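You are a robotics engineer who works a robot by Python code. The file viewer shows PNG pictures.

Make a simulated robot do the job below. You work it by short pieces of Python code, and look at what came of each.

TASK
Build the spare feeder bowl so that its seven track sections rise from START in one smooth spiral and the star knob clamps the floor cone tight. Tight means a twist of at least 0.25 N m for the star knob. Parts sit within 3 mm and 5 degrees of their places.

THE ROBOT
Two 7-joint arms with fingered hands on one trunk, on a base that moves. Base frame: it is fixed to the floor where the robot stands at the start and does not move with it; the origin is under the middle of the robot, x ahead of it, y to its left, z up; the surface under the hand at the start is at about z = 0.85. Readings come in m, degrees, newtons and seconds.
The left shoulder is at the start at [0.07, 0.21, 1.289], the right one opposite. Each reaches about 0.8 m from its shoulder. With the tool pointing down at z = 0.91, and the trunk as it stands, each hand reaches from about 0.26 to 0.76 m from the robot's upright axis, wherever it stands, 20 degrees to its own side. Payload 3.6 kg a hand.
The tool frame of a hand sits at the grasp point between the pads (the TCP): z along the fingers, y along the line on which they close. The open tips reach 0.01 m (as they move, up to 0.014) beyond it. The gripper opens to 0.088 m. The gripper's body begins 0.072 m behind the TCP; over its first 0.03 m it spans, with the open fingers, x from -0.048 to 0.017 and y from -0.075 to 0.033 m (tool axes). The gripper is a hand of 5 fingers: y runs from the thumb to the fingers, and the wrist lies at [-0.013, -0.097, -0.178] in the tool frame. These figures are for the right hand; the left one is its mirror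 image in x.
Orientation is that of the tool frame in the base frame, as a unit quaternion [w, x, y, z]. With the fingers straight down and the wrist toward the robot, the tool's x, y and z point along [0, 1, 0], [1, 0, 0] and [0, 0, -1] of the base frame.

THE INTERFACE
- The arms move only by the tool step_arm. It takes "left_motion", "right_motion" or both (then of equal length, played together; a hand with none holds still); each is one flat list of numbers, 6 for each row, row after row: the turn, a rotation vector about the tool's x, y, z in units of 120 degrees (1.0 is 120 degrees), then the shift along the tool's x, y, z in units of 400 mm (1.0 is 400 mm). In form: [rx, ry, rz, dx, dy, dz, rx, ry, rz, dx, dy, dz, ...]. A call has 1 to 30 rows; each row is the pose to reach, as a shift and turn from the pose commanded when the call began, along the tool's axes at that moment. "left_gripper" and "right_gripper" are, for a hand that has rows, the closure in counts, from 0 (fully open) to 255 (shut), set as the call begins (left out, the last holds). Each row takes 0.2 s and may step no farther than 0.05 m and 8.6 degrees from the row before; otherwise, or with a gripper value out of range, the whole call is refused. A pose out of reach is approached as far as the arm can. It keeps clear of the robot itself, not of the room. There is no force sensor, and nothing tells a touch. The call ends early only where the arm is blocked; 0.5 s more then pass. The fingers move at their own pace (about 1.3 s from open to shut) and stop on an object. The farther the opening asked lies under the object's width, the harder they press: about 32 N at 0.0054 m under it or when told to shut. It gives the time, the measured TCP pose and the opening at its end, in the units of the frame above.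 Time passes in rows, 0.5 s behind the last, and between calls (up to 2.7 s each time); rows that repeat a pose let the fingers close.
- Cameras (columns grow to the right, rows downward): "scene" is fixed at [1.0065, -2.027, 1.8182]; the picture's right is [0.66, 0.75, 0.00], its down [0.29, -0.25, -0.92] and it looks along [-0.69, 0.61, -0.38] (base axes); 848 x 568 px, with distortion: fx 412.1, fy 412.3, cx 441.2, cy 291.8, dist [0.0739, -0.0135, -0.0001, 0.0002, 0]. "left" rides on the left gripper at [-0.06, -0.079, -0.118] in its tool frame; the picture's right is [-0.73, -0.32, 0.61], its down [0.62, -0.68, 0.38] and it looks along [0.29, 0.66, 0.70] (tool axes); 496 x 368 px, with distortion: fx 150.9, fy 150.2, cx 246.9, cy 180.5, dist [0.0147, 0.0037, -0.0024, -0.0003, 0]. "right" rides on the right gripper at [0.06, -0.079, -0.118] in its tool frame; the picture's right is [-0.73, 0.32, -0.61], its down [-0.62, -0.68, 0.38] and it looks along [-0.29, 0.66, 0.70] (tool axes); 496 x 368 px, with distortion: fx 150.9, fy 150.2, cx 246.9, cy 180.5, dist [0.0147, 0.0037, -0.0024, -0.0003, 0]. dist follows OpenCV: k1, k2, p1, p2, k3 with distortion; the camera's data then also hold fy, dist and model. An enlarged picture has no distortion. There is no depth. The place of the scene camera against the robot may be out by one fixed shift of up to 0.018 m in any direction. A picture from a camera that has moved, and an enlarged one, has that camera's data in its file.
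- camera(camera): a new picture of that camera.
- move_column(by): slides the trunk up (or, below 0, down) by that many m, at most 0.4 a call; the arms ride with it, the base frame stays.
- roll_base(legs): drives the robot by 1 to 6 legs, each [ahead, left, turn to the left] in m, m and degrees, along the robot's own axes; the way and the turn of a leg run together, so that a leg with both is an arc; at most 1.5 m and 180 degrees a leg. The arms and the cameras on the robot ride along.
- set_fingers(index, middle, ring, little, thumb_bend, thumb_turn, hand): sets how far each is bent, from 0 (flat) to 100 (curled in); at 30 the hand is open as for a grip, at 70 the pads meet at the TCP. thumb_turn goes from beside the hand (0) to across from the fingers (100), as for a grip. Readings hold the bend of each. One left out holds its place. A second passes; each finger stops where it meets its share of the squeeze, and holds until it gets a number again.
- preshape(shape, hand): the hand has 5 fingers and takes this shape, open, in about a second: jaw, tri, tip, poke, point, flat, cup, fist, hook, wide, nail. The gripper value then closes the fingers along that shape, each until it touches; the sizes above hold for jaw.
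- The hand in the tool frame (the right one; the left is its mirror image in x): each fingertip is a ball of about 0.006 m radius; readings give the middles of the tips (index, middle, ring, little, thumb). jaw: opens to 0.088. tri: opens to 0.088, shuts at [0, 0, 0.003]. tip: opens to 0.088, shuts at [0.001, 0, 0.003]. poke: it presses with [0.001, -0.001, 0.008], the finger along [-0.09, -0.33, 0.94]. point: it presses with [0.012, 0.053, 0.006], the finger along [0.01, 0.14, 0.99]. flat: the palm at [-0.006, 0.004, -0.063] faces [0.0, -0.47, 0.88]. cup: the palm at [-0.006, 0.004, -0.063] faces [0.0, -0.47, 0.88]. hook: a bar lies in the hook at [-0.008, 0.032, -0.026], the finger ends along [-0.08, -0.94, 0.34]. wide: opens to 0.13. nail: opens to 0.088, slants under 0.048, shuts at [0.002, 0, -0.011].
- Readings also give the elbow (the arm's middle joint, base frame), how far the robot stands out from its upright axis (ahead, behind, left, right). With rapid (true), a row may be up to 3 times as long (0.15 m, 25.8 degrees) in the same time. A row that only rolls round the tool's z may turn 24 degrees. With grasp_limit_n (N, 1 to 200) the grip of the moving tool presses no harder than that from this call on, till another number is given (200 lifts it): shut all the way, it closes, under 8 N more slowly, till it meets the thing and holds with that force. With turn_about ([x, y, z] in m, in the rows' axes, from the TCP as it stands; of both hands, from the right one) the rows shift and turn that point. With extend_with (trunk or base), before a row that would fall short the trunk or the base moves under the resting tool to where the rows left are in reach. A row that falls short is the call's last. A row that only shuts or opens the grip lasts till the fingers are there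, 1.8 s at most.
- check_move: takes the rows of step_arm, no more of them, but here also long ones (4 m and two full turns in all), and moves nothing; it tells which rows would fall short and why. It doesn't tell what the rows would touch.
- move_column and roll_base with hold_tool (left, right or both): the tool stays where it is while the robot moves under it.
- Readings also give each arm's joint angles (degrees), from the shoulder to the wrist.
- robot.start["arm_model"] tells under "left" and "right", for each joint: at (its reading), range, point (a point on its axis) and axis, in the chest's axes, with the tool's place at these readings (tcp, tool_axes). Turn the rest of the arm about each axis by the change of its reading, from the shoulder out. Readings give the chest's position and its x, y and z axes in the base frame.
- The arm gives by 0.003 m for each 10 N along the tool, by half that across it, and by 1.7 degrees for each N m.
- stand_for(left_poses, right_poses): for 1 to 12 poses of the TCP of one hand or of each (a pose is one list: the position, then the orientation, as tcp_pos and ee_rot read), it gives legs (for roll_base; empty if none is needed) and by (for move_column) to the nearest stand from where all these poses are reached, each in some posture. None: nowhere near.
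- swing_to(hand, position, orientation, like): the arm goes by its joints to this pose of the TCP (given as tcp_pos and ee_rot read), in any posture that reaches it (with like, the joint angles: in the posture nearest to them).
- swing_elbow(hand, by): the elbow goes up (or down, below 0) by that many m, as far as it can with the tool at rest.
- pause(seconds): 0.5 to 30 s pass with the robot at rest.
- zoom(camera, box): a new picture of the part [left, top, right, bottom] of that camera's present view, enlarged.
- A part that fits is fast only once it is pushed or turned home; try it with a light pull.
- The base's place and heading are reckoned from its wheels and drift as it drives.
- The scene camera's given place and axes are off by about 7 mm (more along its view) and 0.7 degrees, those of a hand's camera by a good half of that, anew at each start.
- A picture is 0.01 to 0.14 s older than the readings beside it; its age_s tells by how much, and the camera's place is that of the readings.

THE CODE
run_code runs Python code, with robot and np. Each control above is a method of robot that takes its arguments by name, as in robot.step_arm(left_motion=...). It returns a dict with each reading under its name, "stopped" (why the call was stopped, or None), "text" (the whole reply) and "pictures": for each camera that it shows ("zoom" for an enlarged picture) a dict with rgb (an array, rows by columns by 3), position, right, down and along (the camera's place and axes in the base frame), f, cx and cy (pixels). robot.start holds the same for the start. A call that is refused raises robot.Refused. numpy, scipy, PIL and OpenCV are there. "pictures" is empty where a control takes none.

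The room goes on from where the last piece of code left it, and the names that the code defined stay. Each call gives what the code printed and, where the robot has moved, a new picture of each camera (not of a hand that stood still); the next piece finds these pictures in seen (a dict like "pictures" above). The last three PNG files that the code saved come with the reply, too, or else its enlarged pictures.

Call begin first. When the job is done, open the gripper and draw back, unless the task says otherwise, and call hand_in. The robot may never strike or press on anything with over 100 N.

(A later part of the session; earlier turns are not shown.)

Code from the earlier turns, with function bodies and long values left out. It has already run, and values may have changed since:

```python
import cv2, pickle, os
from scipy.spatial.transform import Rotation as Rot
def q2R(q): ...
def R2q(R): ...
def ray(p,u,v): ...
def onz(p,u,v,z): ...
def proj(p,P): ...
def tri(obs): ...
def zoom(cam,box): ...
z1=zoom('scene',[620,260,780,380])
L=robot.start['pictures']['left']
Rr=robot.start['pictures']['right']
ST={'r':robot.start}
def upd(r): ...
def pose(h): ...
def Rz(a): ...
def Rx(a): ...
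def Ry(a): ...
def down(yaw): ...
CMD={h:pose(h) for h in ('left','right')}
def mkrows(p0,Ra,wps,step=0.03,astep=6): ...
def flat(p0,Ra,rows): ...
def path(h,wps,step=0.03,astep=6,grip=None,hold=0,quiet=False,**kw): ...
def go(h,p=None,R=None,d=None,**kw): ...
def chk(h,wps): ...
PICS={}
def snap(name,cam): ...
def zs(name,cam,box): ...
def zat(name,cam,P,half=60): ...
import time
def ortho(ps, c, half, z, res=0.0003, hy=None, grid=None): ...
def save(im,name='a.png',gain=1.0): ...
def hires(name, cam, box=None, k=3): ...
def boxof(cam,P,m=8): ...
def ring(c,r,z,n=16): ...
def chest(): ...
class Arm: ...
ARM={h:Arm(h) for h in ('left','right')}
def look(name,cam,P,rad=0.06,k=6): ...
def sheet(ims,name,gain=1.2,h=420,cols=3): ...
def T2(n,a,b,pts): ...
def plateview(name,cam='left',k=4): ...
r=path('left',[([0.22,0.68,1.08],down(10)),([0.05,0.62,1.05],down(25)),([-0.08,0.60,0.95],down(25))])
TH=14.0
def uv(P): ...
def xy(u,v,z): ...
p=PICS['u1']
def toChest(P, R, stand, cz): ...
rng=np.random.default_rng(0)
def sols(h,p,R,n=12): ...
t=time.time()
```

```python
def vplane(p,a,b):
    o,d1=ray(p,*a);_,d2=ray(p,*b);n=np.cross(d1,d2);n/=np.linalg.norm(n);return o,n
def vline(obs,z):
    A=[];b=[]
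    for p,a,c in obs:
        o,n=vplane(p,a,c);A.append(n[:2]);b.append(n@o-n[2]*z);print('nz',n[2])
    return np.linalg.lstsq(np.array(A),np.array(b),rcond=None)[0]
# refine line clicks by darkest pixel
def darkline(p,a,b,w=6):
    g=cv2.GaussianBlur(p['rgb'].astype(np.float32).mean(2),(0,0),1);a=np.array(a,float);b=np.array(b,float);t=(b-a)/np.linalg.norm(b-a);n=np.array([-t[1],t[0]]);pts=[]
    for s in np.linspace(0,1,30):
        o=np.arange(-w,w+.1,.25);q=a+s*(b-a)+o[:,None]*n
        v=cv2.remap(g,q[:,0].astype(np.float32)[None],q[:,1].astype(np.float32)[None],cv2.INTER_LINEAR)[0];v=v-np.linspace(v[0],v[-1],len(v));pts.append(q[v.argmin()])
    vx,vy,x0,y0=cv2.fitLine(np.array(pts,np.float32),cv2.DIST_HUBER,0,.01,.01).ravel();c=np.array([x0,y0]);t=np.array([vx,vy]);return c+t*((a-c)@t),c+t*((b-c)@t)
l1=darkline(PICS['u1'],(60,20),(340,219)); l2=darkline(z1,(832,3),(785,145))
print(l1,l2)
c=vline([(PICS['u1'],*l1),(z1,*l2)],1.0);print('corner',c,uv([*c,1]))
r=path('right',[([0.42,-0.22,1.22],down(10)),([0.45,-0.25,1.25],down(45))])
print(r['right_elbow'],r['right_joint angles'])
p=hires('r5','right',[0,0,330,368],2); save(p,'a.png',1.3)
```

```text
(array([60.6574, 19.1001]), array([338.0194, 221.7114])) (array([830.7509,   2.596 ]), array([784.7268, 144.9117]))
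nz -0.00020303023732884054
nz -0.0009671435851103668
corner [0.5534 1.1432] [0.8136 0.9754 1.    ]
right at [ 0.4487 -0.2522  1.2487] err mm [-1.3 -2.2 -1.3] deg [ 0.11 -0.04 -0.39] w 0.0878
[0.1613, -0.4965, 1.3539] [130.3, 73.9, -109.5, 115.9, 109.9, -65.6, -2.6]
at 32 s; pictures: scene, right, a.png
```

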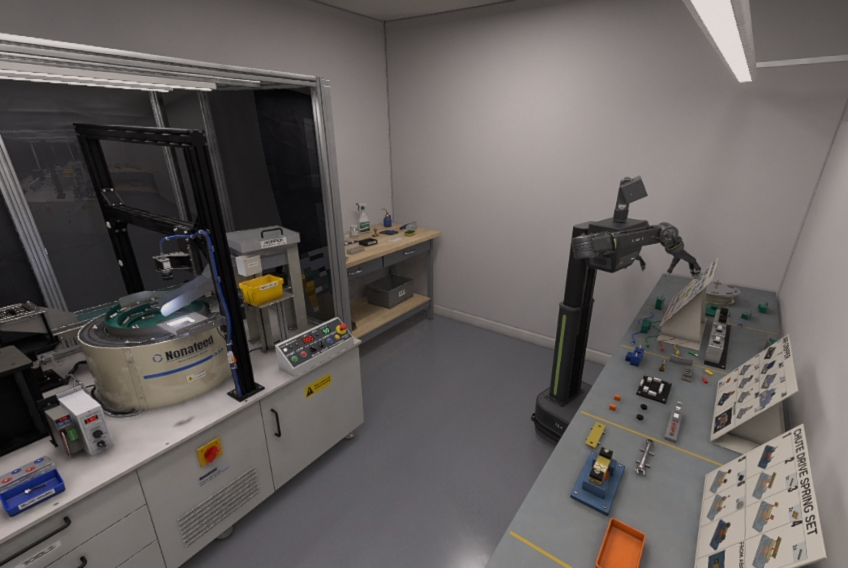

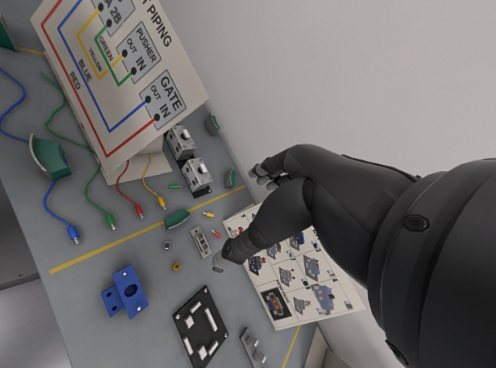

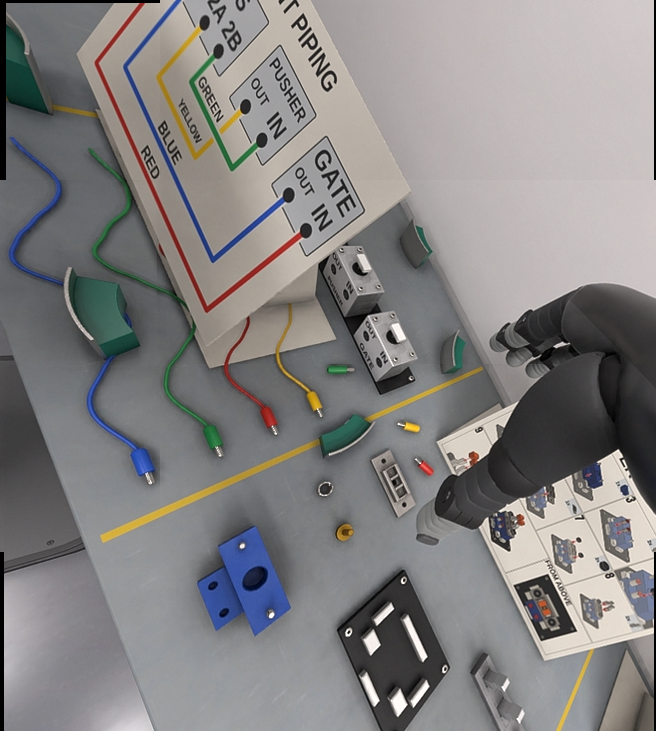

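```python
r5=PICS['r5']
def pb(n,obs):
    X,e=tri(obs);print(n,'uv',uv(X),np.round(np.array(e)*1000,1))
pb('TR',[(r5,410,189),(Rr,250,218)])
pb('BR',[(r5,201,347),(Rr,163,309)])
pb('BL',[(r5,77,53),(L,434,236)])
pb('AG BL',[(r5,436,440),(PICS['r1'],595,618)])
print('AG BR',uv(onz(r5,545,659,0.88)))
zz=zs('sc2','scene',[690,300,830,460])
pb('valve1',[(r5,396,333),(PICS['r1'],384,620)])
pb('valve2',[(r5,365,262),(PICS['r1'],145,553)])
a=look('s3c','right',[0.25,0.04,0.89]); save(a,'a.png',1.3); save(zz,'b.png',1.2)
print('spring',uv(onz(r5,325,488,0.86)),'brass',uv(onz(r5,345,533,0.86)),'gray',uv(onz(r5,394,482,0.86)))
```

```text
TR uv [ 0.4714 -0.15    1.1881] [0.5 0.5]
BR uv [ 0.3223 -0.1486  0.9188] [3.5 3.5]
BL uv [0.3194 0.2677 0.9311] [1. 1.]
AG BL uv [ 0.5822 -0.3879  0.8553] [1.9 1.9]
AG BR [ 0.5683 -0.7868  0.88  ]
valve1 uv [ 0.5495 -0.1977  0.9442] [1.7 1.7]
valve2 uv [ 0.5503 -0.0669  0.9525] [0.1 0.1]
spring [ 0.3872 -0.3635  0.86  ] brass [ 0.3869 -0.431   0.86  ] gray [ 0.4768 -0.4087  0.86  ]
at 32 s; pictures: a.png, b.png
```

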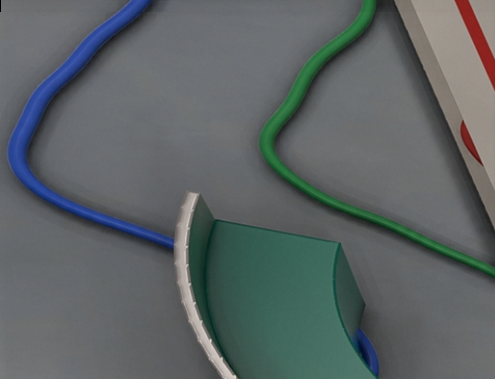

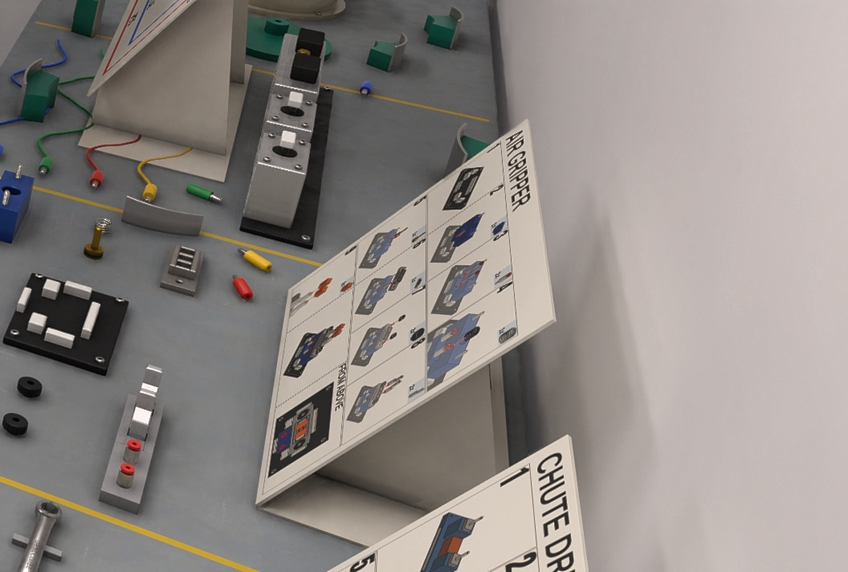

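```python
def rotv(a,th):  # a(3), th(n) -> (n,3,3)
    K=np.array([[0,-a[2],a[1]],[a[2],0,-a[0]],[-a[1],a[0],0]]);th=np.atleast_1d(th)
    return np.eye(3)+np.sin(th)[:,None,None]*K+(1-np.cos(th))[:,None,None]*(K@K)
def ang(a,u,v):
    u=u-(u@a)[...,None]*a; v=v-(v@a)[...,None]*a
    return np.arctan2(np.cross(u,v)@a,(u*v).sum(-1))
def dav(R,a1,a2,a3):
    # R=R1 R2 R3 ; returns two (n,3) solutions
    d=(R@a3)@a1; c0=(a1@a2)*(a2@a3); A=a1@a3-c0; B=a1@np.cross(a2,a3); ph=np.arctan2(B,A); x=np.clip((d-c0)/np.hypot(A,B),-1,1); out=[]
    for s in (1,-1):
        t2=ph+s*np.arccos(x); R2=rotv(a2,t2); t1=ang(a1,R2@a3,R@a3)
        R3=np.transpose(rotv(a1,t1)@R2,(0,2,1))@R; t3=ang(a3,np.tile(a2,(len(R),1)),R3@a2)
        out.append(np.stack([t1,t2,t3],1))
    return out
def meet(pts,axs):
    A=sum(np.eye(3)-np.outer(a,a) for a in axs);b=sum((np.eye(3)-np.outer(a,a))@p for p,a in zip(pts,axs));return np.linalg.solve(A,b)
SW=np.radians(np.arange(-180,180,3.))
def aik(h,p,R,sw=SW):
    A=ARM[h]
    if not hasattr(A,'S'):
        A.S=meet(A.pt[:3],A.ax[:3]);A.W=meet(A.pt[4:],A.ax[4:]);A.wt=A.R.T@(A.W-A.tcp)
        A.q4=np.arange(14,144.1,0.5);A.W4=rotv(A.ax[3],np.radians(A.q4-A.at[3]))@(A.W-A.pt[3])+A.pt[3];A.d4=np.linalg.norm(A.W4-A.S,axis=1)
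        k=A.d4.argmax();A.q4,A.d4=A.q4[k:],A.d4[k:]
    W=p+R@A.wt;d=np.linalg.norm(W-A.S)
    if d>A.d4[0] or d<A.d4[-1]: return None
    q4=np.interp(-d,-A.d4,A.q4);R4=rotv(A.ax[3],np.radians(q4-A.at[3]))[0];W0=R4@(A.W-A.pt[3])+A.pt[3]
    n0=(W0-A.S)/np.linalg.norm(W0-A.S);e0=A.pt[3]-A.S;e0=e0-n0*(e0@n0);e0/=np.linalg.norm(e0);F0=np.stack([n0,e0,np.cross(n0,e0)],1)
    n=(W-A.S)/d;up=np.array([0,0,1.])-n*n[2];up/=np.linalg.norm(up);sd=np.cross(n,up)*(-1 if h=='left' else 1) # sw=0 elbow up, 90 outward
    e=np.cos(sw)[:,None]*up+np.sin(sw)[:,None]*sd;F=np.stack([np.tile(n,(len(sw),1)),e,np.cross(n,e)],2)
    Rs=F@F0.T;El=Rs@(A.pt[3]-A.S)+A.S
    Rw=np.transpose(Rs@R4,(0,2,1))@(R@A.R.T)
    best=np.full(len(sw),-999.);Q=np.zeros((len(sw),7));mid=A.rng.mean(1)
    for s3 in dav(Rs,*A.ax[:3]):
        for w3 in dav(Rw,*A.ax[4:]):
            q=np.c_[np.degrees(s3),np.full(len(sw),q4-A.at[3]),np.degrees(w3)]+A.at;q=(q-mid+180)%360-180+mid
            m=np.minimum(q-A.rng[:,0],A.rng[:,1]-q).min(1);k=m>best;best[k]=m[k];Q[k]=q[k]
    return dict(q=Q,m=best,E=El,W=W,S=A.S,sw=np.degrees(sw))
# obstacles, bench frame
def dbox(P,c,hs,R=None):
    Q=P-np.array(c); Q=Q@R if R is not None else Q
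    q=np.abs(Q)-np.array(hs);return np.linalg.norm(np.maximum(q,0),axis=-1)+np.minimum(q.max(-1),0)
def slab(a,b,v0,v1):
    a=np.array(a);b=np.array(b);L_=np.linalg.norm(b-a);t=(b-a)/L_
    return ([(a[0]+b[0])/2,(v0+v1)/2,(a[1]+b[1])/2],[L_/2,(v1-v0)/2,0.004],np.array([[t[0],0,t[1]],[0,1,0],[-t[1],0,t[0]]]).T)
OBS={'board':slab((0.32,0.925),(0.472,1.19),-0.152,0.27),'support':([0.44,0.06,0.985],[0.035,0.18,0.135],None),'sup2':([0.39,0.06,0.90],[0.07,0.18,0.05],None),
 'ag':slab((0.58,0.855),(0.79,1.11),-0.80,-0.385),'agsup':([0.73,-0.59,0.93],[0.05,0.19,0.08],None),'valve':([0.55,0.01,0.905],[0.035,0.26,0.055],None),
 'back':([0.905,0,1],[0.1,3,2],None),'left':([0,1.06,1],[3,0.1,2],None),'bench':([0.49,-0.5,0.82],[0.305,1.45,0.03],None),'bowl':([0.498,0.603,0.90],[0.1,0.1,0.06],None)}
def clear(P,rad,skip=()):
    D=np.stack([dbox(P,*o)-rad for k,o in OBS.items() if k not in skip],-1);return D
def armclear(h,P,R,stand,cz,sw=SW):
    p,Rr_=toChest(P,R,stand,cz);s=aik(h,p,Rr_,sw)
    if s is None: return None
    Rs=Rz(stand[2]);o=np.array([stand[0],stand[1],cz]);E=s['E']@Rs.T+o;W=Rs@s['W']+o;Sh=Rs@s['S']+o
    t=np.linspace(0,1,9)[None,:,None]
    pts=np.concatenate([Sh+(E[:,None]-Sh)*t,E[:,None]+(W-E[:,None])*t],1);rad=np.r_[np.linspace(.065,.065,9),np.linspace(.065,.045,9)]
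    s['c']=clear(pts,rad).min((1,2));s['Eb']=E;s['Wb']=W
    ch=np.concatenate([s['E'][:,None]+(s['W']-s['E'][:,None])*t],1)
    s['self']=(dbox(ch,[-0.03,0,-0.02],[0.17,0.15,0.13])-0.05).min(1)
    return s
def handclear(h,P,R,skip=('bench','bowl')):
    sx=1 if h=='right' else -1
    H=np.array([[-0.013,-0.097,-0.178,0.045],[-0.013,-0.065,-0.135,0.04],[-0.015,-0.04,-0.10,0.035],[-0.025,0.0,-0.08,0.028],[0,0.0,-0.08,0.028],[0.06,-0.079,-0.118,0.028],[0.05,-0.09,-0.14,0.03],[0.005,0.04,-0.04,0.012],[-0.036,0.04,-0.04,0.012],[0,-0.04,-0.04,0.016]])
    pts=(H[:,:3]*[sx,1,1])@R.T+P;D=clear(pts,H[:,3],skip);i,j=np.unravel_index(D.argmin(),D.shape)
    return round(float(D.min()),3),int(i),[k for k in OBS if k not in skip][j]
def spans(s,m=5,c=0.02):
    if s is None: return 'out of reach'
    ok=(s['m']>m)&(s['c']>c)&(s['self']>0);idx=np.where(ok)[0]
    if not len(idx): return 'none (kin %d)'%(s['m']>m).sum()
    g=np.split(idx,np.where(np.diff(idx)>1)[0]+1)
    return ' '.join('%d..%d(m%d,c%.3f)'%(s['sw'][k[0]],s['sw'][k[-1]],s['m'][k].max(),s['c'][k].max()) for k in g)
c,Rc=chest();P,R=pose('right');s=aik('right',Rc.T@(P-c),Rc.T@R);i=np.abs(s['q']-ST['r']['right_joint angles']).sum(1).argmin();print(s['q'][i],s['sw'][i],ST['r']['right_joint angles'],ARM['right'].d4[[0,-1]])
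for nm,P,yaw in [('s1',[0.74,0.025,0.885],1.5),('s2',[0.695,-0.25,0.87],-35)]:
  for h in ('left','right'):
    print(nm,h,handclear(h,np.array(P),down(yaw)))
    for u in (0.08,0.15):
      for v in (-0.45,-0.3,-0.15,0,0.15,0.3):
        for cz in (1.29,1.39):
            t=spans(armclear(h,P,down(yaw),(u,v,0),cz))
            if t[0] not in 'on': print('  ',u,v,cz,t)
```

```text
[ 127.9716   73.8167 -106.9683  115.6449  109.4426  -66.2166   -2.3849] 93.0 [130.3, 73.9, -109.5, 115.9, 109.9, -65.6, -2.6] [0.6006 0.2406]
s1 left (0.013, 7, 'back')
   0.15 -0.3 1.29 -45..-45(m5,c0.024)
s1 right (0.012, 8, 'back')
   0.15 0.15 1.39 45..45(m5,c0.022)
   0.15 0.3 1.29 -45..-45(m5,c0.023)
   0.15 0.3 1.39 -45..-45(m5,c0.022)
s2 left (0.002, 5, 'valve')
   0.08 -0.45 1.29 -168..-135(m9,c0.044) -51..-45(m7,c0.051)
   0.08 -0.45 1.39 -141..-45(m17,c0.033)
   0.15 -0.45 1.39 -168..-138(m19,c0.051) -54..-48(m7,c0.051)
s2 right (0.027, 1, 'valve')
   0.08 -0.15 1.29 -180..-165(m9,c0.039) 45..105(m19,c0.046) 171..177(m6,c0.037)
   0.08 -0.15 1.39 -180..-156(m10,c0.046) 48..177(m21,c0.046)
   0.08 0 1.29 45..165(m25,c0.046)
   0.08 0 1.39 42..156(m35,c0.046)
   0.08 0.15 1.29 51..114(m37,c0.032)
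   0.15 -0.3 1.29 48..75(m10,c0.046)
   0.15 -0.15 1.29 48..75(m14,c0.046)
   0.15 -0.15 1.39 -180..-159(m15,c0.046) 51..177(m20,c0.046)
   0.15 0 1.29 48..102(m19,c0.046)
   0.15 0 1.39 45..165(m27,c0.046)
   0.15 0.15 1.29 48..132(m32,c0.046)
   0.15 0.15 1.39 39..108(m41,c0.033)
at 32 s; pictures: none, as the robot has not moved
```

```python
z=PICS['sc_l']
def ony(p,u,v,y):
    o,d=ray(p,u,v);return o+d*(y-o[1])/d[1]
for y in (-0.07,-0.09): print('col',ony(z,467,400,y),ony(z,499,400,y),ony(z,526,400,-y))
for y in (-0.1,-0.15): print('chest',ony(z,576,220,y),ony(z,530,205,y),ony(z,615,200,-y),ony(z,626,160,-y))
res=[]
for h in ('left','right'):
  for tilt in (0,-12,12):
   for roll in (0,-15,15):
    R=down(1.5)@Rx(tilt)@Ry(roll);P=np.array([0.74,0.025,0.885]);hc=handclear(h,P,R)
    best=None
    for u in (0.08,0.14,0.19):
      for v in np.arange(-0.6,0.61,0.1):
        for hd in (-45,-30,-15,0,15,30,45):
          for cz in (1.2,1.3,1.39):
            s=armclear(h,P,R,(u,v,hd),cz,SW[::3])
            if s is None: continue
            sc=np.minimum(np.minimum(s['m']/250,s['c']),s['self']+0.02);i=sc.argmax()
            res.append((round(sc[i],3),h,tilt,roll,u,round(v,2),hd,cz,round(s['sw'][i]),round(s['m'][i]),round(s['c'][i],3),hc))
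res.sort(key=lambda a:-a[0])
for h in ('left','right'):
  for tilt in (0,-12,12):
    for roll in (0,-15,15):
      for x in [x for x in res if x[1:4]==(h,tilt,roll)][:2]: print(x)
```

```text
col [-0.1756 -0.07    0.3753] [-0.0578 -0.07    0.4337] [-0.0352  0.07    0.3836]
col [-0.1635 -0.09    0.39  ] [-0.0469 -0.09    0.4478] [-0.0451  0.09    0.3699]
chest [ 0.1125 -0.1     1.1178] [-0.0294 -0.1     1.1256] [0.1246 0.1    1.1352] [0.1344 0.1    1.2571]
chest [ 0.1357 -0.15    1.1359] [-0.0025 -0.15    1.1436] [0.1038 0.15   1.1192] [0.1139 0.15   1.2439]
(np.float64(0.073), 'left', 0, 0, 0.14, np.float64(-0.1), -45, 1.39, 45, 39, np.float64(0.073), (0.013, 7, 'back'))
(np.float64(0.073), 'left', 0, 0, 0.14, np.float64(-0.0), -45, 1.39, 54, 30, np.float64(0.073), (0.013, 7, 'back'))
(np.float64(0.064), 'left', 0, -15, 0.14, np.float64(-0.2), -45, 1.3, 0, 19, np.float64(0.064), (0.013, 7, 'back'))
(np.float64(0.064), 'left', 0, -15, 0.14, np.float64(-0.2), -45, 1.39, 18, 38, np.float64(0.064), (0.013, 7, 'back'))
(np.float64(0.071), 'left', 0, 15, 0.08, np.float64(-0.4), -45, 1.2, -90, 19, np.float64(0.071), (0.013, 7, 'back'))
(np.float64(0.071), 'left', 0, 15, 0.14, np.float64(-0.5), -45, 1.2, -72, 21, np.float64(0.071), (0.013, 7, 'back'))
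(np.float64(0.037), 'left', -12, 0, 0.08, np.float64(-0.0), -45, 1.39, 45, 21, np.float64(0.037), (0.022, 7, 'back'))
(np.float64(0.037), 'left', -12, 0, 0.08, np.float64(0.1), -45, 1.39, 45, 13, np.float64(0.037), (0.022, 7, 'back'))
(np.float64(0.029), 'left', -12, -15, 0.08, np.float64(-0.2), -45, 1.3, 9, 12, np.float64(0.029), (0.021, 8, 'back'))
(np.float64(0.029), 'left', -12, -15, 0.08, np.float64(-0.1), -45, 1.39, 27, 17, np.float64(0.029), (0.021, 8, 'back'))
(np.float64(0.035), 'left', -12, 15, 0.08, np.float64(-0.5), -45, 1.2, -108, 15, np.float64(0.035), (0.021, 6, 'valve'))
(np.float64(0.035), 'left', -12, 15, 0.08, np.float64(-0.5), -30, 1.2, -99, 19, np.float64(0.035), (0.021, 6, 'valve'))
(np.float64(0.078), 'left', 12, 0, 0.14, np.float64(-0.3), -45, 1.39, 18, 45, np.float64(0.078), (0.005, 7, 'back'))
(np.float64(0.078), 'left', 12, 0, 0.14, np.float64(-0.2), -45, 1.39, 36, 61, np.float64(0.078), (0.005, 7, 'back'))
(np.float64(0.081), 'left', 12, -15, 0.14, np.float64(-0.2), -45, 1.39, 27, 58, np.float64(0.081), (0.006, 7, 'back'))
(np.float64(0.081), 'left', 12, -15, 0.14, np.float64(-0.1), -45, 1.39, 36, 26, np.float64(0.081), (0.006, 7, 'back'))
(np.float64(0.078), 'left', 12, 15, 0.14, np.float64(-0.5), -45, 1.2, -81, 21, np.float64(0.078), (0.005, 8, 'back'))
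(np.float64(0.078), 'left', 12, 15, 0.14, np.float64(-0.5), -30, 1.2, -81, 23, np.float64(0.078), (0.005, 8, 'back'))
(np.float64(0.073), 'right', 0, 0, 0.14, np.float64(-0.2), 45, 1.39, 63, 26, np.float64(0.073), (0.012, 8, 'back'))
(np.float64(0.073), 'right', 0, 0, 0.14, np.float64(-0.1), 45, 1.39, 63, 26, np.float64(0.073), (0.012, 8, 'back'))
(np.float64(0.07), 'right', 0, -15, 0.14, np.float64(-0.0), 45, 1.39, 54, 18, np.float64(0.07), (0.012, 8, 'back'))
(np.float64(0.07), 'right', 0, -15, 0.14, np.float64(0.1), 30, 1.39, 54, 18, np.float64(0.07), (0.012, 8, 'back'))
(np.float64(0.066), 'right', 0, 15, 0.08, np.float64(-0.3), 45, 1.2, 63, 26, np.float64(0.066), (0.012, 8, 'back'))
(np.float64(0.066), 'right', 0, 15, 0.08, np.float64(-0.2), 30, 1.2, 72, 32, np.float64(0.066), (0.012, 8, 'back'))
(np.float64(0.037), 'right', -12, 0, 0.08, np.float64(-0.3), 45, 1.2, 63, 16, np.float64(0.037), (0.021, 8, 'back'))
(np.float64(0.037), 'right', -12, 0, 0.08, np.float64(-0.2), 45, 1.2, 63, 13, np.float64(0.037), (0.021, 8, 'back'))
(np.float64(0.034), 'right', -12, -15, 0.08, np.float64(-0.0), 45, 1.39, 45, 13, np.float64(0.034), (0.017, 6, 'valve'))
(np.float64(0.034), 'right', -12, -15, 0.08, np.float64(0.1), 45, 1.39, 45, 21, np.float64(0.034), (0.017, 6, 'valve'))
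(np.float64(0.03), 'right', -12, 15, 0.08, np.float64(-0.3), 30, 1.2, 63, 23, np.float64(0.03), (0.019, 8, 'back'))
(np.float64(0.03), 'right', -12, 15, 0.08, np.float64(-0.3), 45, 1.2, 54, 16, np.float64(0.03), (0.019, 8, 'back'))
(np.float64(0.077), 'right', 12, 0, 0.14, np.float64(-0.2), 45, 1.39, 63, 28, np.float64(0.077), (0.005, 8, 'back'))
(np.float64(0.077), 'right', 12, 0, 0.14, np.float64(-0.1), 45, 1.39, 63, 31, np.float64(0.077), (0.005, 8, 'back'))
(np.float64(0.079), 'right', 12, -15, 0.14, np.float64(-0.0), 45, 1.39, 54, 21, np.float64(0.079), (0.003, 8, 'back'))
(np.float64(0.079), 'right', 12, -15, 0.14, np.float64(0.1), 45, 1.39, 54, 30, np.float64(0.079), (0.003, 8, 'back'))
(np.float64(0.078), 'right', 12, 15, 0.08, np.float64(-0.3), 45, 1.2, 72, 30, np.float64(0.078), (0.005, 7, 'back'))
(np.float64(0.078), 'right', 12, 15, 0.08, np.float64(-0.2), 30, 1.2, 90, 24, np.float64(0.078), (0.005, 7, 'back'))
at 32 s; pictures: none, as the robot has not moved
```

```python
SWO=np.radians(np.arange(30,166,9.))
def score(h,P,R,stand,cz,sw=SWO):
    s=armclear(h,P,R,stand,cz,sw)
    if s is None: return -1,0
    sc=np.minimum(np.minimum(s['m']/250,s['c']-0.01),s['self']+0.02);i=sc.argmax();return sc[i],s['sw'][i]
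YAW=np.arange(-135,136,15)
res=[]
for h in ('left','right'):
  for u in (-0.05,0.03,0.11):
    for v in np.arange(0.1,0.61,0.1):
      for hd in (-30,-15,0,15,30,45,60):
        for cz in (1.29,1.39):
          sc=[min(score(h,[0.498,0.603,zz],down(y),(u,v,hd),cz)[0] for zz in (0.95,1.02)) for y in YAW]
          t=''.join('#' if x>0.04 else '+' if x>0.015 else '.' for x in sc)
          n=max(len(k) for k in t.split('.'))
          res.append((n+0.3*t.count('#'),h,u,round(v,2),hd,cz,t))
res.sort(key=lambda a:-a[0])
print('yaw -135 ... 135')
for h in ('left','right'):
    for x in [x for x in res if x[1]==h][:22]: print(x[6],x[1:6])
```

```text
yaw -135 ... 135
++###############++ ('left', 0.03, np.float64(0.2), -30, 1.39)
#########+++++##### ('left', 0.03, np.float64(0.3), -30, 1.29)
#++++#########+#### ('left', 0.11, np.float64(0.2), -30, 1.39)
+#########+++++#### ('left', 0.11, np.float64(0.2), -15, 1.29)
.++################ ('left', 0.03, np.float64(0.2), -30, 1.29)
.+###############++ ('left', -0.05, np.float64(0.3), -30, 1.29)
+######+++++++++### ('left', 0.11, np.float64(0.2), -30, 1.29)
..+###############+ ('left', 0.11, np.float64(0.1), -15, 1.39)
..+##############++ ('left', 0.03, np.float64(0.2), -15, 1.29)
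+#############+++.. ('left', -0.05, np.float64(0.4), -30, 1.29)
+##########+##+++.. ('left', 0.03, np.float64(0.3), -15, 1.29)
...+############### ('left', 0.11, np.float64(0.1), -15, 1.29)
...+##############+ ('left', -0.05, np.float64(0.2), -30, 1.29)
...++############## ('left', 0.11, np.float64(0.1), -30, 1.39)
.+############+++.. ('left', -0.05, np.float64(0.3), -30, 1.39)
.++############++.. ('left', 0.03, np.float64(0.2), -15, 1.39)
...+#####+#++###### ('left', 0.11, np.float64(0.1), -30, 1.29)
.+############+++.. ('left', 0.11, np.float64(0.2), 0, 1.29)
+############+++... ('left', 0.11, np.float64(0.4), 30, 1.29)
.+###########++++.. ('left', 0.11, np.float64(0.3), 30, 1.29)
.+###########++++.. ('left', 0.11, np.float64(0.3), 30, 1.39)
+###########++++... ('left', 0.11, np.float64(0.4), 30, 1.39)
...+++++++####++### ('right', 0.11, np.float64(0.6), 0, 1.29)
....+++##+++####### ('right', -0.05, np.float64(0.5), 60, 1.29)
.....++############ ('right', 0.03, np.float64(0.6), 0, 1.29)
.....+++########### ('right', -0.05, np.float64(0.6), 15, 1.39)
.....+++########### ('right', 0.03, np.float64(0.6), 0, 1.39)
.....++++########## ('right', 0.03, np.float64(0.5), 15, 1.39)
.....++++++######## ('right', 0.11, np.float64(0.5), 15, 1.29)
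.....++++++######## ('right', 0.11, np.float64(0.5), 15, 1.39)
......++########### ('right', -0.05, np.float64(0.5), 15, 1.29)
.....++###########. ('right', -0.05, np.float64(0.6), 0, 1.29)
......++########### ('right', -0.05, np.float64(0.6), 15, 1.29)
......+++########## ('right', -0.05, np.float64(0.4), 45, 1.39)
......+++########## ('right', -0.05, np.float64(0.5), 30, 1.39)
......+++########## ('right', 0.03, np.float64(0.6), 15, 1.39)
.....+++#####+++++# ('right', 0.03, np.float64(0.5), 15, 1.29)
......++++######### ('right', 0.03, np.float64(0.4), 30, 1.39)
.....++++##+++++### ('right', 0.03, np.float64(0.6), 15, 1.29)
......+++++######## ('right', -0.05, np.float64(0.6), 45, 1.29)
......+++++######## ('right', 0.11, np.float64(0.4), 30, 1.39)
......+###########. ('right', -0.05, np.float64(0.5), 15, 1.39)
.....+###########.. ('right', -0.05, np.float64(0.6), 0, 1.39)
.......++########## ('right', -0.05, np.float64(0.3), 60, 1.39)
at 32 s; pictures: none, as the robot has not moved
```

```python
def stand():
    x,y,hd=ST['r']['robot x, y, heading'];c=uv(ST['r']['chest position']);return (c[0],c[1],hd-TH),c[2]
def B(P,yaw=0,tilt=0,roll=0):
    # bench-frame pose -> base-frame pose
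    return xy(*P), Rz(TH)@down(yaw)@Rx(tilt)@Ry(roll)
def cursw(h):
    c,Rc=chest();P,R=pose(h);s=aik(h,Rc.T@(P-c),Rc.T@R)
    if s is None: return None
    i=np.linalg.norm(s['E']-Rc.T@(np.array(ST['r'][h+'_elbow'])-c),axis=1).argmin();return s['sw'][i],s['m'][i]
def plan(h,wps,sw0=None,st=None,start=None,verbose=True):
    # follow a path with a greedy elbow; report joint margin and clearances
    sd,cz=st or stand();p0,Ra=start or CMD[h];rows=mkrows(p0,Ra,wps,0.03,8);sw=cursw(h)[0] if sw0 is None else sw0;out=[]
    for p,R in rows:
        P=uv(p);Rb=Rz(-TH)@R;s=armclear(h,P,Rb,sd,cz,np.radians(sw+np.arange(-12,13,3.)))
        if s is None: out.append((P,None));continue
        sc=np.minimum(s['m'],20)-0.15*np.abs(s['sw']-sw);i=sc.argmax();sw=s['sw'][i];out.append((P,sw,s['m'][i],s['c'][i],s['self'][i],handclear(h,P,Rb)))
    bad=[o for o in out if o[1] is None]
    ok=[o for o in out if o[1] is not None]
    if verbose: print('rows',len(out),'unreach',[np.round(b[0],2).tolist() for b in bad[:2]],'sw %d..%d end %d'%(min(o[1] for o in ok),max(o[1] for o in ok),ok[-1][1]),'min margin %.0f'%min(o[2] for o in ok),'arm clear %.3f'%min(o[3] for o in ok),'self %.3f'%min(o[4] for o in ok),'hand',min(o[5] for o in ok))
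    return out
print(stand(),cursw('right'),cursw('left'))
CV=[B([0.40,-0.52,1.15],10),B([0.44,-0.62,1.15],30,-10),B([0.50,-0.70,1.17],55,0),B([0.52,-0.62,1.20],40,15,10),B([0.50,-0.55,1.22],0,15,0),B([0.48,-0.52,1.16],-30,0,-15),B([0.46,-0.60,1.08],0,-25,-10),B([0.46,-0.62,1.10],20,-20,20)]
o=plan('right',CV)
print(chk('right',CV))
```

```text
((np.float64(0.000387857476122666), np.float64(0.00031554172183049833), -14.1), np.float64(1.2886999999999997)) (np.float64(93.0), np.float64(14.783423734101973)) (np.float64(117.0), np.float64(5.534303567540462))
rows 41 unreach [[0.46, -0.64, 1.15], [0.47, -0.66, 1.16]] sw 59..87 end 78 min margin 4 arm clear 0.283 self 0.236 hand (0.21, 8, 'agsup')
right hand would fall short: row 3, 4, 5, 8 (row 3: joint 6 at its end (1 is at the shoulder); short by 0.084 m and 22.0 degrees; no clear posture reaches the last pose from here; it does with the base 0.1 m ahead and 0.0 to the left; it does with the tool turned by [-3.0, -26.0, -14.0] degrees about the base axes; with extend_with the robot looks for a place from which the rows are in reach)
right fingertips at the last pose, as now bent (base frame): [[0.631, -0.462, 1.118], [0.64, -0.471, 1.113], [0.649, -0.483, 1.111], [0.654, -0.5, 1.12], [0.557, -0.518, 1.083]]
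at 32 s; pictures: scene
```

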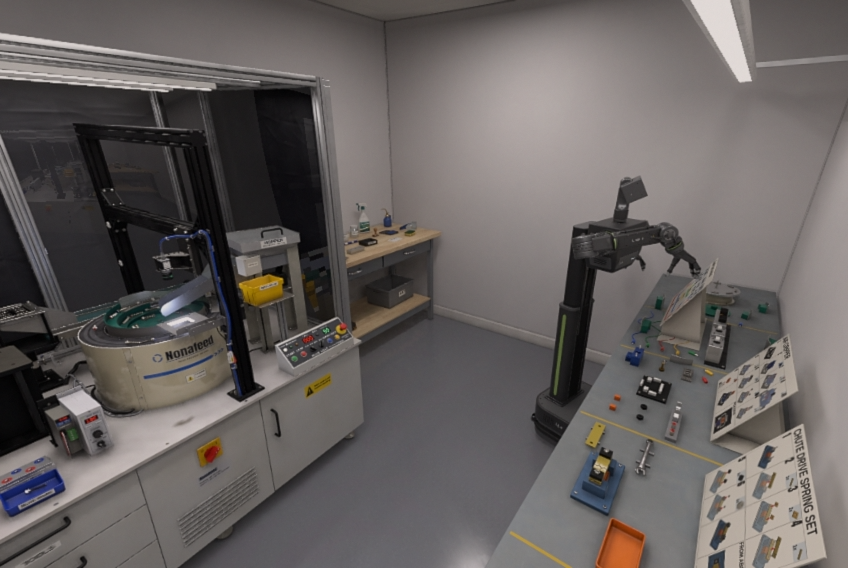

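```python
# nominal camera mount from a picture
def mount(p):
    P,R=p['tool'];return R.T@(p['position']-P),R.T@np.stack([p['right'],p['down'],p['along']],1)
MNT={}
for h in ('left','right'):
    ms=[mount(p) for p in PICS.values() if p.get('cam')==h and 'tool' in p]
    MNT[h]=(np.mean([m[0] for m in ms],0),Rot.from_matrix([m[1] for m in ms]).mean().as_matrix());print(h,MNT[h][0],np.std([m[0] for m in ms],0),MNT[h][1].T)
def pixof(h,P,R,X):
    t,Rm=MNT[h];c=(np.atleast_2d(X)-(P+R@t))@(R@Rm);return np.c_[246.9+150.9*c[:,0]/c[:,2],180.5+150.2*c[:,1]/c[:,2]],c[:,2]
def visible(h,P,R,X):
    q,d=pixof(h,P,R,X);u=q[:,0] if h=='right' else 494-q[:,0];v=q[:,1]
    return (d>0)&(u>5)&(v>5)&(v<363)&((u<212)|((v<135)&(u<490))|((v>280)&(u<350)))
def genviews(h,X,box,n,yaws,tries=1500,seed=1,tl=25):
    g=np.random.default_rng(seed);C=[];sd,cz=stand()
    for i in range(tries):
        P=g.uniform(box[0],box[1]);a=(g.uniform(*yaws),g.uniform(-tl,tl),g.uniform(-tl,tl));p,R=B(P,*a)
        if visible(h,p,R,X).mean()<0.8: continue
        if handclear(h,P,Rz(-TH)@R,skip=())[0]<0.06: continue
        if score(h,P,Rz(-TH)@R,sd,cz,np.radians(np.arange(70,120,8.)))[0]<0.06: continue
        C.append((P,a,p,R))
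    sel=[C[0]]
    def dd(a,b): return np.linalg.norm(a[0]-b[0])/0.2+Rot.from_matrix(a[3].T@b[3]).magnitude()
    while len(sel)<n: sel.append(max(C,key=lambda c:min(dd(c,s) for s in sel)))
    cur=(uv(CMD[h][0]),0,*CMD[h]);o=[]
    while sel:
        k=min(range(len(sel)),key=lambda i:dd(cur,sel[i]));cur=sel.pop(k);o.append(cur)
    print(len(C),[(np.round(c[0],2).tolist(),np.round(c[1]).tolist()) for c in o]);return [(c[2],c[3]) for c in o]
XA=np.array([xy(0.60,-0.42,0.88),xy(0.60,-0.6,0.88),xy(0.72,-0.42,1.02),xy(0.72,-0.6,1.02),xy(0.66,-0.5,0.95)])
CV=genviews('right',XA,([0.33,-0.62,1.02],[0.58,-0.28,1.22]),9,(-50,60),4000)
o=plan('right',CV);print(chk('right',CV))
```

```text
left [-0.059  -0.08   -0.1195] [0.0004 0.0007 0.0008] [[-0.726  -0.3223  0.6075]
 [ 0.6236 -0.6809  0.384 ]
 [ 0.2899  0.6576  0.6953]]
right [ 0.0599 -0.0796 -0.117 ] [0.0007 0.0005 0.001 ] [[-0.7255  0.3225 -0.608 ]
 [-0.6238 -0.6812  0.3831]
 [-0.2906  0.6572  0.6954]]
611 [([0.39, -0.29, 1.15], [37.0, -16.0, 3.0]), ([0.57, -0.31, 1.05], [58.0, 24.0, -14.0]), ([0.54, -0.38, 1.17], [-19.0, -20.0, -9.0]), ([0.57, -0.57, 1.02], [-28.0, -4.0, -12.0]), ([0.52, -0.62, 1.21], [-47.0, 4.0, 10.0]), ([0.55, -0.6, 1.16], [19.0, -25.0, 1.0]), ([0.35, -0.58, 1.2], [-14.0, 2.0, -25.0]), ([0.35, -0.56, 1.02], [21.0, 22.0, 9.0]), ([0.34, -0.44, 1.11], [-43.0, 7.0, 18.0])]
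rows 71 unreach [] sw 66..93 end 81 min margin 15 arm clear 0.132 self 0.227 hand (0.072, 7, 'agsup')
every row is in reach
right fingertips at the last pose, as now bent (base frame): [[0.481, -0.366, 1.106], [0.475, -0.377, 1.1], [0.468, -0.389, 1.099], [0.459, -0.404, 1.11], [0.393, -0.322, 1.117]]
at 32 s; pictures: scene
```

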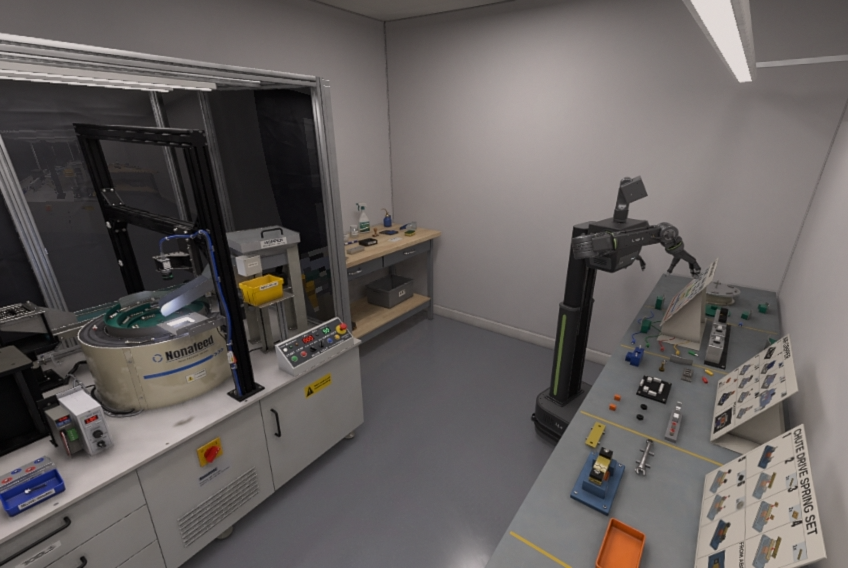

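```python
def settle(t=0.8): return upd(robot.pause(seconds=t))
for i,w in enumerate(CV):
    r=path('right',[w],quiet=True); settle()
    b=boxof('right',np.r_[XA,[xy(0.58,-0.39,0.86),xy(0.78,-0.39,1.1),xy(0.78,-0.7,1.1),xy(0.58,-0.7,0.86),xy(0.45,-0.4,0.86)]],0)
    p=hires('cr%d'%i,'right',b,3); print(i,cursw('right'),mount(p)[0],np.round((pose('right')[0]-w[0])*1000,1),p['rgb'].shape)
sheet([cv2.resize(PICS['cr%d'%i]['rgb'],None,fx=.4,fy=.4,interpolation=cv2.INTER_AREA) for i in range(9)],'a.png',1.2)
```

```text
0 (np.float64(84.0), np.float64(17.34798906318187)) [ 0.0594 -0.079  -0.1178] [-1.6 -2.8  0.3] (456, 640, 3)
1 (np.float64(63.0), np.float64(26.71099445093553)) [ 0.0593 -0.0804 -0.1151] [ 1.5 -0.1  1.7] (424, 815, 3)
2 (np.float64(75.0), np.float64(16.397492350642622)) [ 0.0598 -0.0785 -0.1174] [-0.5 -2.4  0.7] (697, 573, 3)
3 (np.float64(66.0), np.float64(30.112414599052187)) [ 0.0594 -0.0801 -0.1174] [ 1.8 -1.3  1.1] (1099, 939, 3)
4 (np.float64(81.0), np.float64(18.009005968736602)) [ 0.0588 -0.0802 -0.1169] [-0.5 -1.9  1.6] (779, 634, 3)
5 (np.float64(99.0), np.float64(22.975961142171002)) [ 0.0609 -0.0793 -0.1172] [ 0.4 -2.1  0.9] (630, 827, 3)
6 (np.float64(99.0), np.float64(0.8207375882443273)) [ 0.0582 -0.0788 -0.1182] [-0.6  0.2  0.5] (478, 710, 3)
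7 (np.float64(81.0), np.float64(12.670099730665896)) [ 0.0593 -0.0796 -0.1171] [-0.1  0.7 -0.9] (582, 835, 3)
8 (np.float64(90.0), np.float64(14.574798600586945)) [ 0.0595 -0.0793 -0.1181] [-1.4 -1.5 -0.4] (592, 495, 3)
a.png cell 376 440
at 64 s; pictures: scene, right, a.png
```

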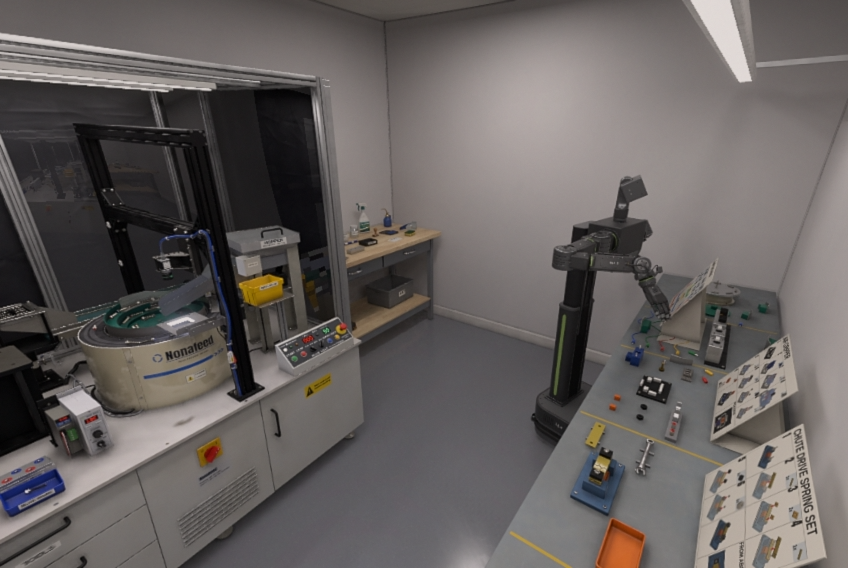

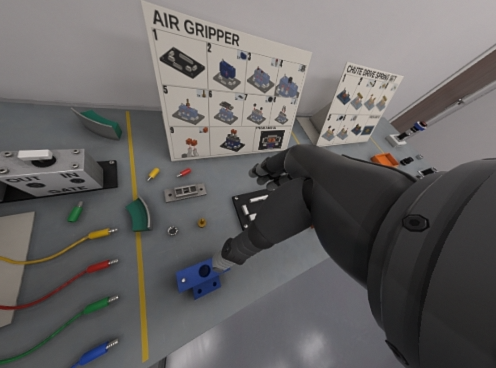

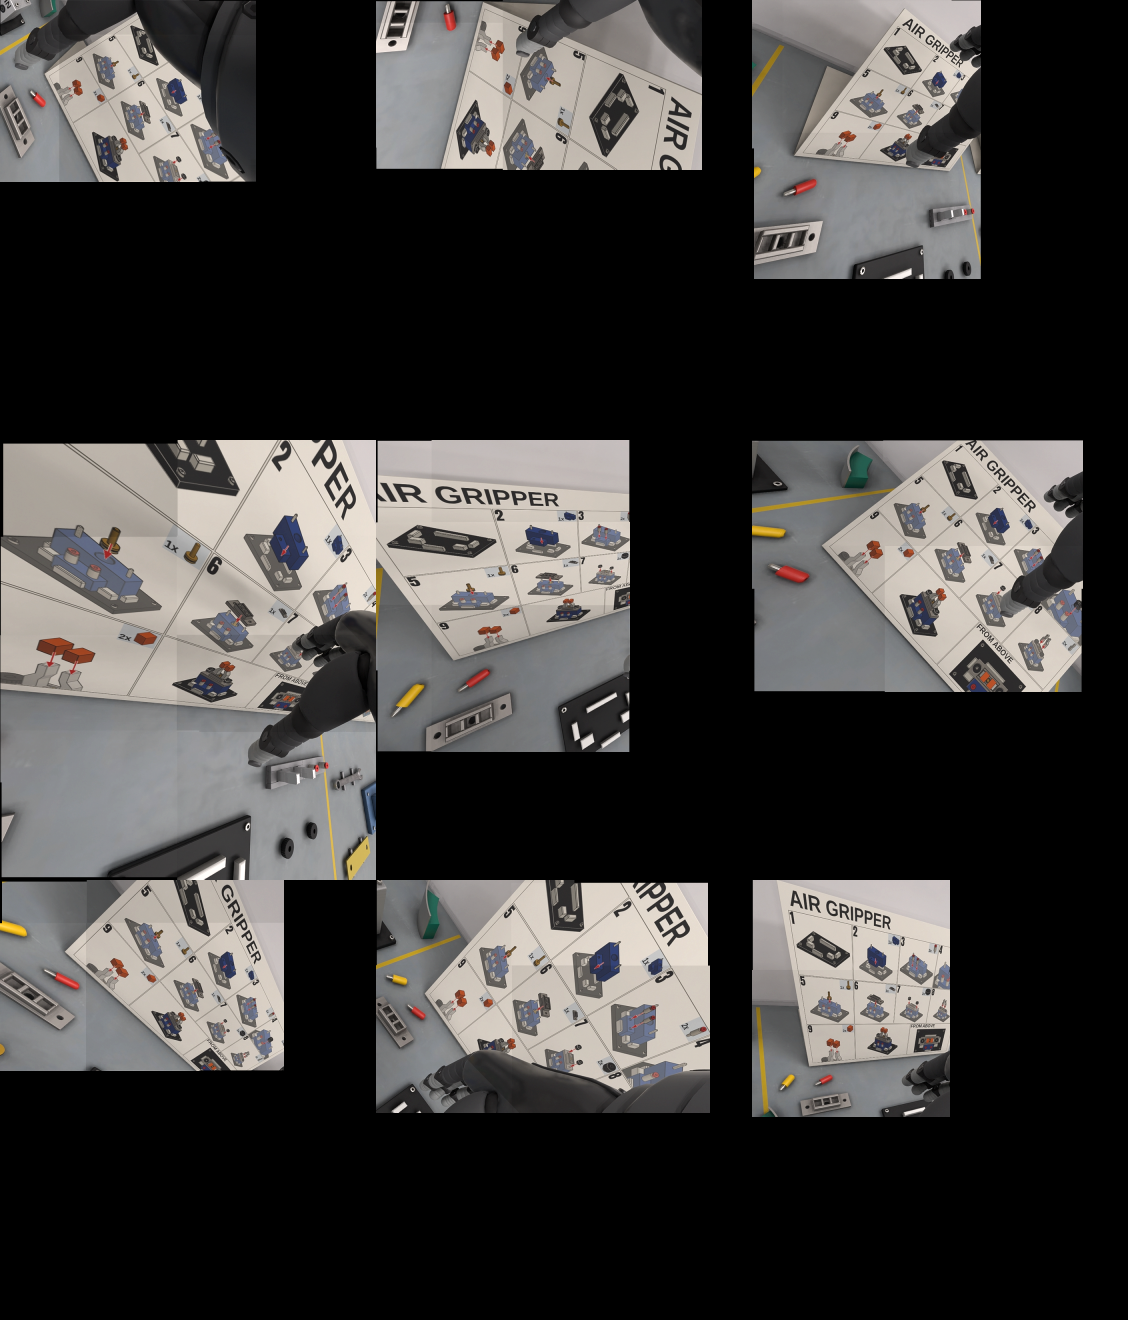

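```python
from scipy.optimize import least_squares
import scipy.sparse as sps
def planeimg(p,o,e1,e2,w,h,res):
    nx,ny=int(w/res),int(h/res);U,V=np.meshgrid(np.arange(nx)*res,np.arange(ny)*res)
    P=o+U[...,None]*e1+V[...,None]*e2;Q=P-p['position'];a=Q@p['along']
    u=(Q@p['right']/a*p['f']+p['cx']).astype(np.float32);v=(Q@p['down']/a*p['f']+p['cy']).astype(np.float32)
    im=cv2.remap(np.ascontiguousarray(p['rgb']),u,v,cv2.INTER_CUBIC);im[a<0.01]=0;return im,u,v
def tracks_on_plane(names,o,e1,e2,w,h,res=0.0005,tol=0.02):
    sift=cv2.SIFT_create(contrastThreshold=0.03);F=[]
    for n in names:
        im,u,v=planeimg(PICS[n],o,e1,e2,w,h,res);g=cv2.cvtColor(im,cv2.COLOR_RGB2GRAY);g=cv2.GaussianBlur(g,(0,0),0.8)
        m=cv2.erode((g>3).astype(np.uint8),np.ones((9,9)));k,d=sift.detectAndCompute(g,m);pt=np.array([a.pt for a in k],np.float32)
        px=np.c_[cv2.remap(u,pt[None,:,0],pt[None,:,1],cv2.INTER_LINEAR)[0],cv2.remap(v,pt[None,:,0],pt[None,:,1],cv2.INTER_LINEAR)[0]]
        F.append((pt,d,px))
    M=[]
    for i in range(len(names)):
        for j in range(i):
            ms=cv2.BFMatcher().knnMatch(F[i][1],F[j][1],k=2)
            g=[(a.queryIdx,a.trainIdx) for a,b in ms if a.distance<0.8*b.distance and np.linalg.norm(F[i][0][a.queryIdx]-F[j][0][a.trainIdx])*res<tol]
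            if len(g)<12: continue
            g=np.array(g);H,inl=cv2.findHomography(F[i][0][g[:,0]],F[j][0][g[:,1]],cv2.RANSAC,1.2);g=g[inl.ravel()>0]
            if len(g)<12: continue
            g=g[np.random.default_rng(0).permutation(len(g))[:60]]
            M.append((i,j,F[i][2][g[:,0]],F[j][2][g[:,1]]))
    return M
def camR(p): 
    U,_,Vt=np.linalg.svd(np.stack([p['right'],p['down'],p['along']],1));return U@Vt
def calib(names,M,o,e1,e2,sp=0.0005,sa=0.12,fit_f=False):
    n0=np.cross(e1,e2);N=len(names);Ps=[PICS[n] for n in names];Rs=[camR(p) for p in Ps]
    def f(x):
        n=n0+x[6]*e1+x[7]*e2;n/=np.linalg.norm(n);oo=o+x[8]*n0;C=[]
        for k in range(N):
            d=x[10+6*k:16+6*k];R=Rs[k]@cv2.Rodrigues(x[3:6]+d[3:])[0];C.append((Ps[k]['position']+Rs[k]@(x[:3]+d[:3]),R,Ps[k]['f']*(1+x[9]),np.array([Ps[k]['cx'],Ps[k]['cy']])))
        out=[]
        for i,j,a,b in M:
            for (i_,a_,j_,b_) in ((i,a,j,b),(j,b,i,a)):
                t,R,ff,c=C[i_];d=np.c_[(a_-c)/ff,np.ones(len(a_))]@R.T;X=t+d*(((oo-t)@n)/(d@n))[:,None]
                t,R,ff,c=C[j_];q=(X-t)@R;e=(q[:,:2]/q[:,2:]*ff+c-b_).ravel()/1.5;out.append(e/np.sqrt(1+e*e*0.5)**0.5)
        pr=(x[10:].reshape(N,6)/np.r_[[sp]*3,[np.radians(sa)]*3]).ravel()
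        return np.r_[np.concatenate(out),pr,x[:3]/0.004,x[3:6]/np.radians(0.5),x[9]/(0.01 if fit_f else 1e-6)]
    s=least_squares(f,np.zeros(10+6*N),x_scale=1e-3);cov=np.linalg.inv(s.jac.T@s.jac);sd=np.sqrt(np.diag(cov))
    r=s.fun[:-(6*N+7)]*1.5
    print('pairs',len(M),'rms px',np.sqrt((r**2).mean()),'t mm',s.x[:3]*1000,'+-',sd[:3]*1000,'r deg',np.degrees(s.x[3:6]),'+-',np.degrees(sd[3:6]),'f',s.x[9],sd[9])
    d=s.x[10:].reshape(N,6);print(np.c_[d[:,:3]*1000,np.degrees(d[:,3:])].round(2));print('plane',s.x[6:9])
    return s.x
o_=xy(0.79,-0.385,1.11);e1=xy(0,-1,0);e2=xy(0.58-0.79,0,0.855-1.11);e2/=np.linalg.norm(e2)
names=['cr%d'%i for i in range(9)]
sheet([planeimg(PICS[n],o_,e1,e2,0.42,0.34,0.001)[0] for n in names],'a.png')
M=tracks_on_plane(names,o_,e1,e2,0.42,0.34,tol=0.04)
xr=calib(names,M,o_,e1,e2); xr2=calib(names,M,o_,e1,e2,fit_f=True)
for k in range(3):
    r=settle(0.5);p=robot.camera(camera='right')['pictures']['right'];print(r['right_tcp_pos'],r['right_ee_rot'],p['position'],p['along'])
```

```text
a.png cell 420 340
pairs 36 rms px 0.2638531784584597 t mm [0.5766 0.7003 2.3312] +- [0.4019 0.3477 0.5335] r deg [-0.2613  0.2155  0.0077] +- [0.0662 0.0599 0.0723] f 2.0879447221471893e-09 9.999986921207169e-07
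[[-0.15  0.1   0.31  0.03 -0.05  0.01]
 [ 0.27 -0.88 -0.24  0.08 -0.03  0.03]
 [ 0.2  -0.05 -0.1  -0.    0.03  0.04]
 [ 0.09  0.33  0.19  0.05  0.05 -0.02]
 [-0.46  0.21 -0.41 -0.14 -0.04  0.02]
 [ 0.69  0.17 -0.37 -0.05  0.04 -0.  ]
 [-0.46  0.45  0.51 -0.09 -0.02  0.01]
 [ 0.33  0.28 -0.47  0.09  0.02 -0.02]
 [-0.5  -0.6   0.62  0.02  0.   -0.07]]
plane [ 0.0029 -0.1666 -0.0547]
pairs 36 rms px 0.262978025101752 t mm [0.6252 0.6701 1.9845] +- [0.4036 0.3485 0.5948] r deg [-0.2553  0.216   0.004 ] +- [0.0664 0.0599 0.0724] f 0.000818695416989166 0.0006175666210479078
[[-0.11  0.1   0.25  0.04 -0.06  0.01]
 [ 0.26 -0.89 -0.22  0.07 -0.03  0.03]
 [ 0.21 -0.09 -0.13 -0.01  0.04  0.05]
 [ 0.12  0.36  0.26  0.05  0.06 -0.02]
 [-0.5   0.23 -0.37 -0.15 -0.04  0.02]
 [ 0.62  0.17 -0.41 -0.04  0.05 -0.  ]
 [-0.41  0.46  0.54 -0.08 -0.02  0.  ]
 [ 0.38  0.26 -0.49  0.09  0.01 -0.02]
 [-0.56 -0.57  0.6   0.02  0.   -0.07]]
plane [ 0.0029 -0.167  -0.0549]
[0.4348, -0.3465, 1.1114] [-0.127, 0.856, 0.489, 0.105] [ 0.3891 -0.2978  1.2504] [ 0.4627 -0.3322 -0.8219]
[0.4348, -0.3465, 1.1115] [-0.127, 0.856, 0.489, 0.105] [ 0.3891 -0.2978  1.2504] [ 0.4628 -0.3322 -0.8218]
[0.4348, -0.3465, 1.1114] [-0.127, 0.856, 0.489, 0.105] [ 0.3891 -0.2978  1.2504] [ 0.4628 -0.3322 -0.8218]
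at 66 s; pictures: scene, a.png
```

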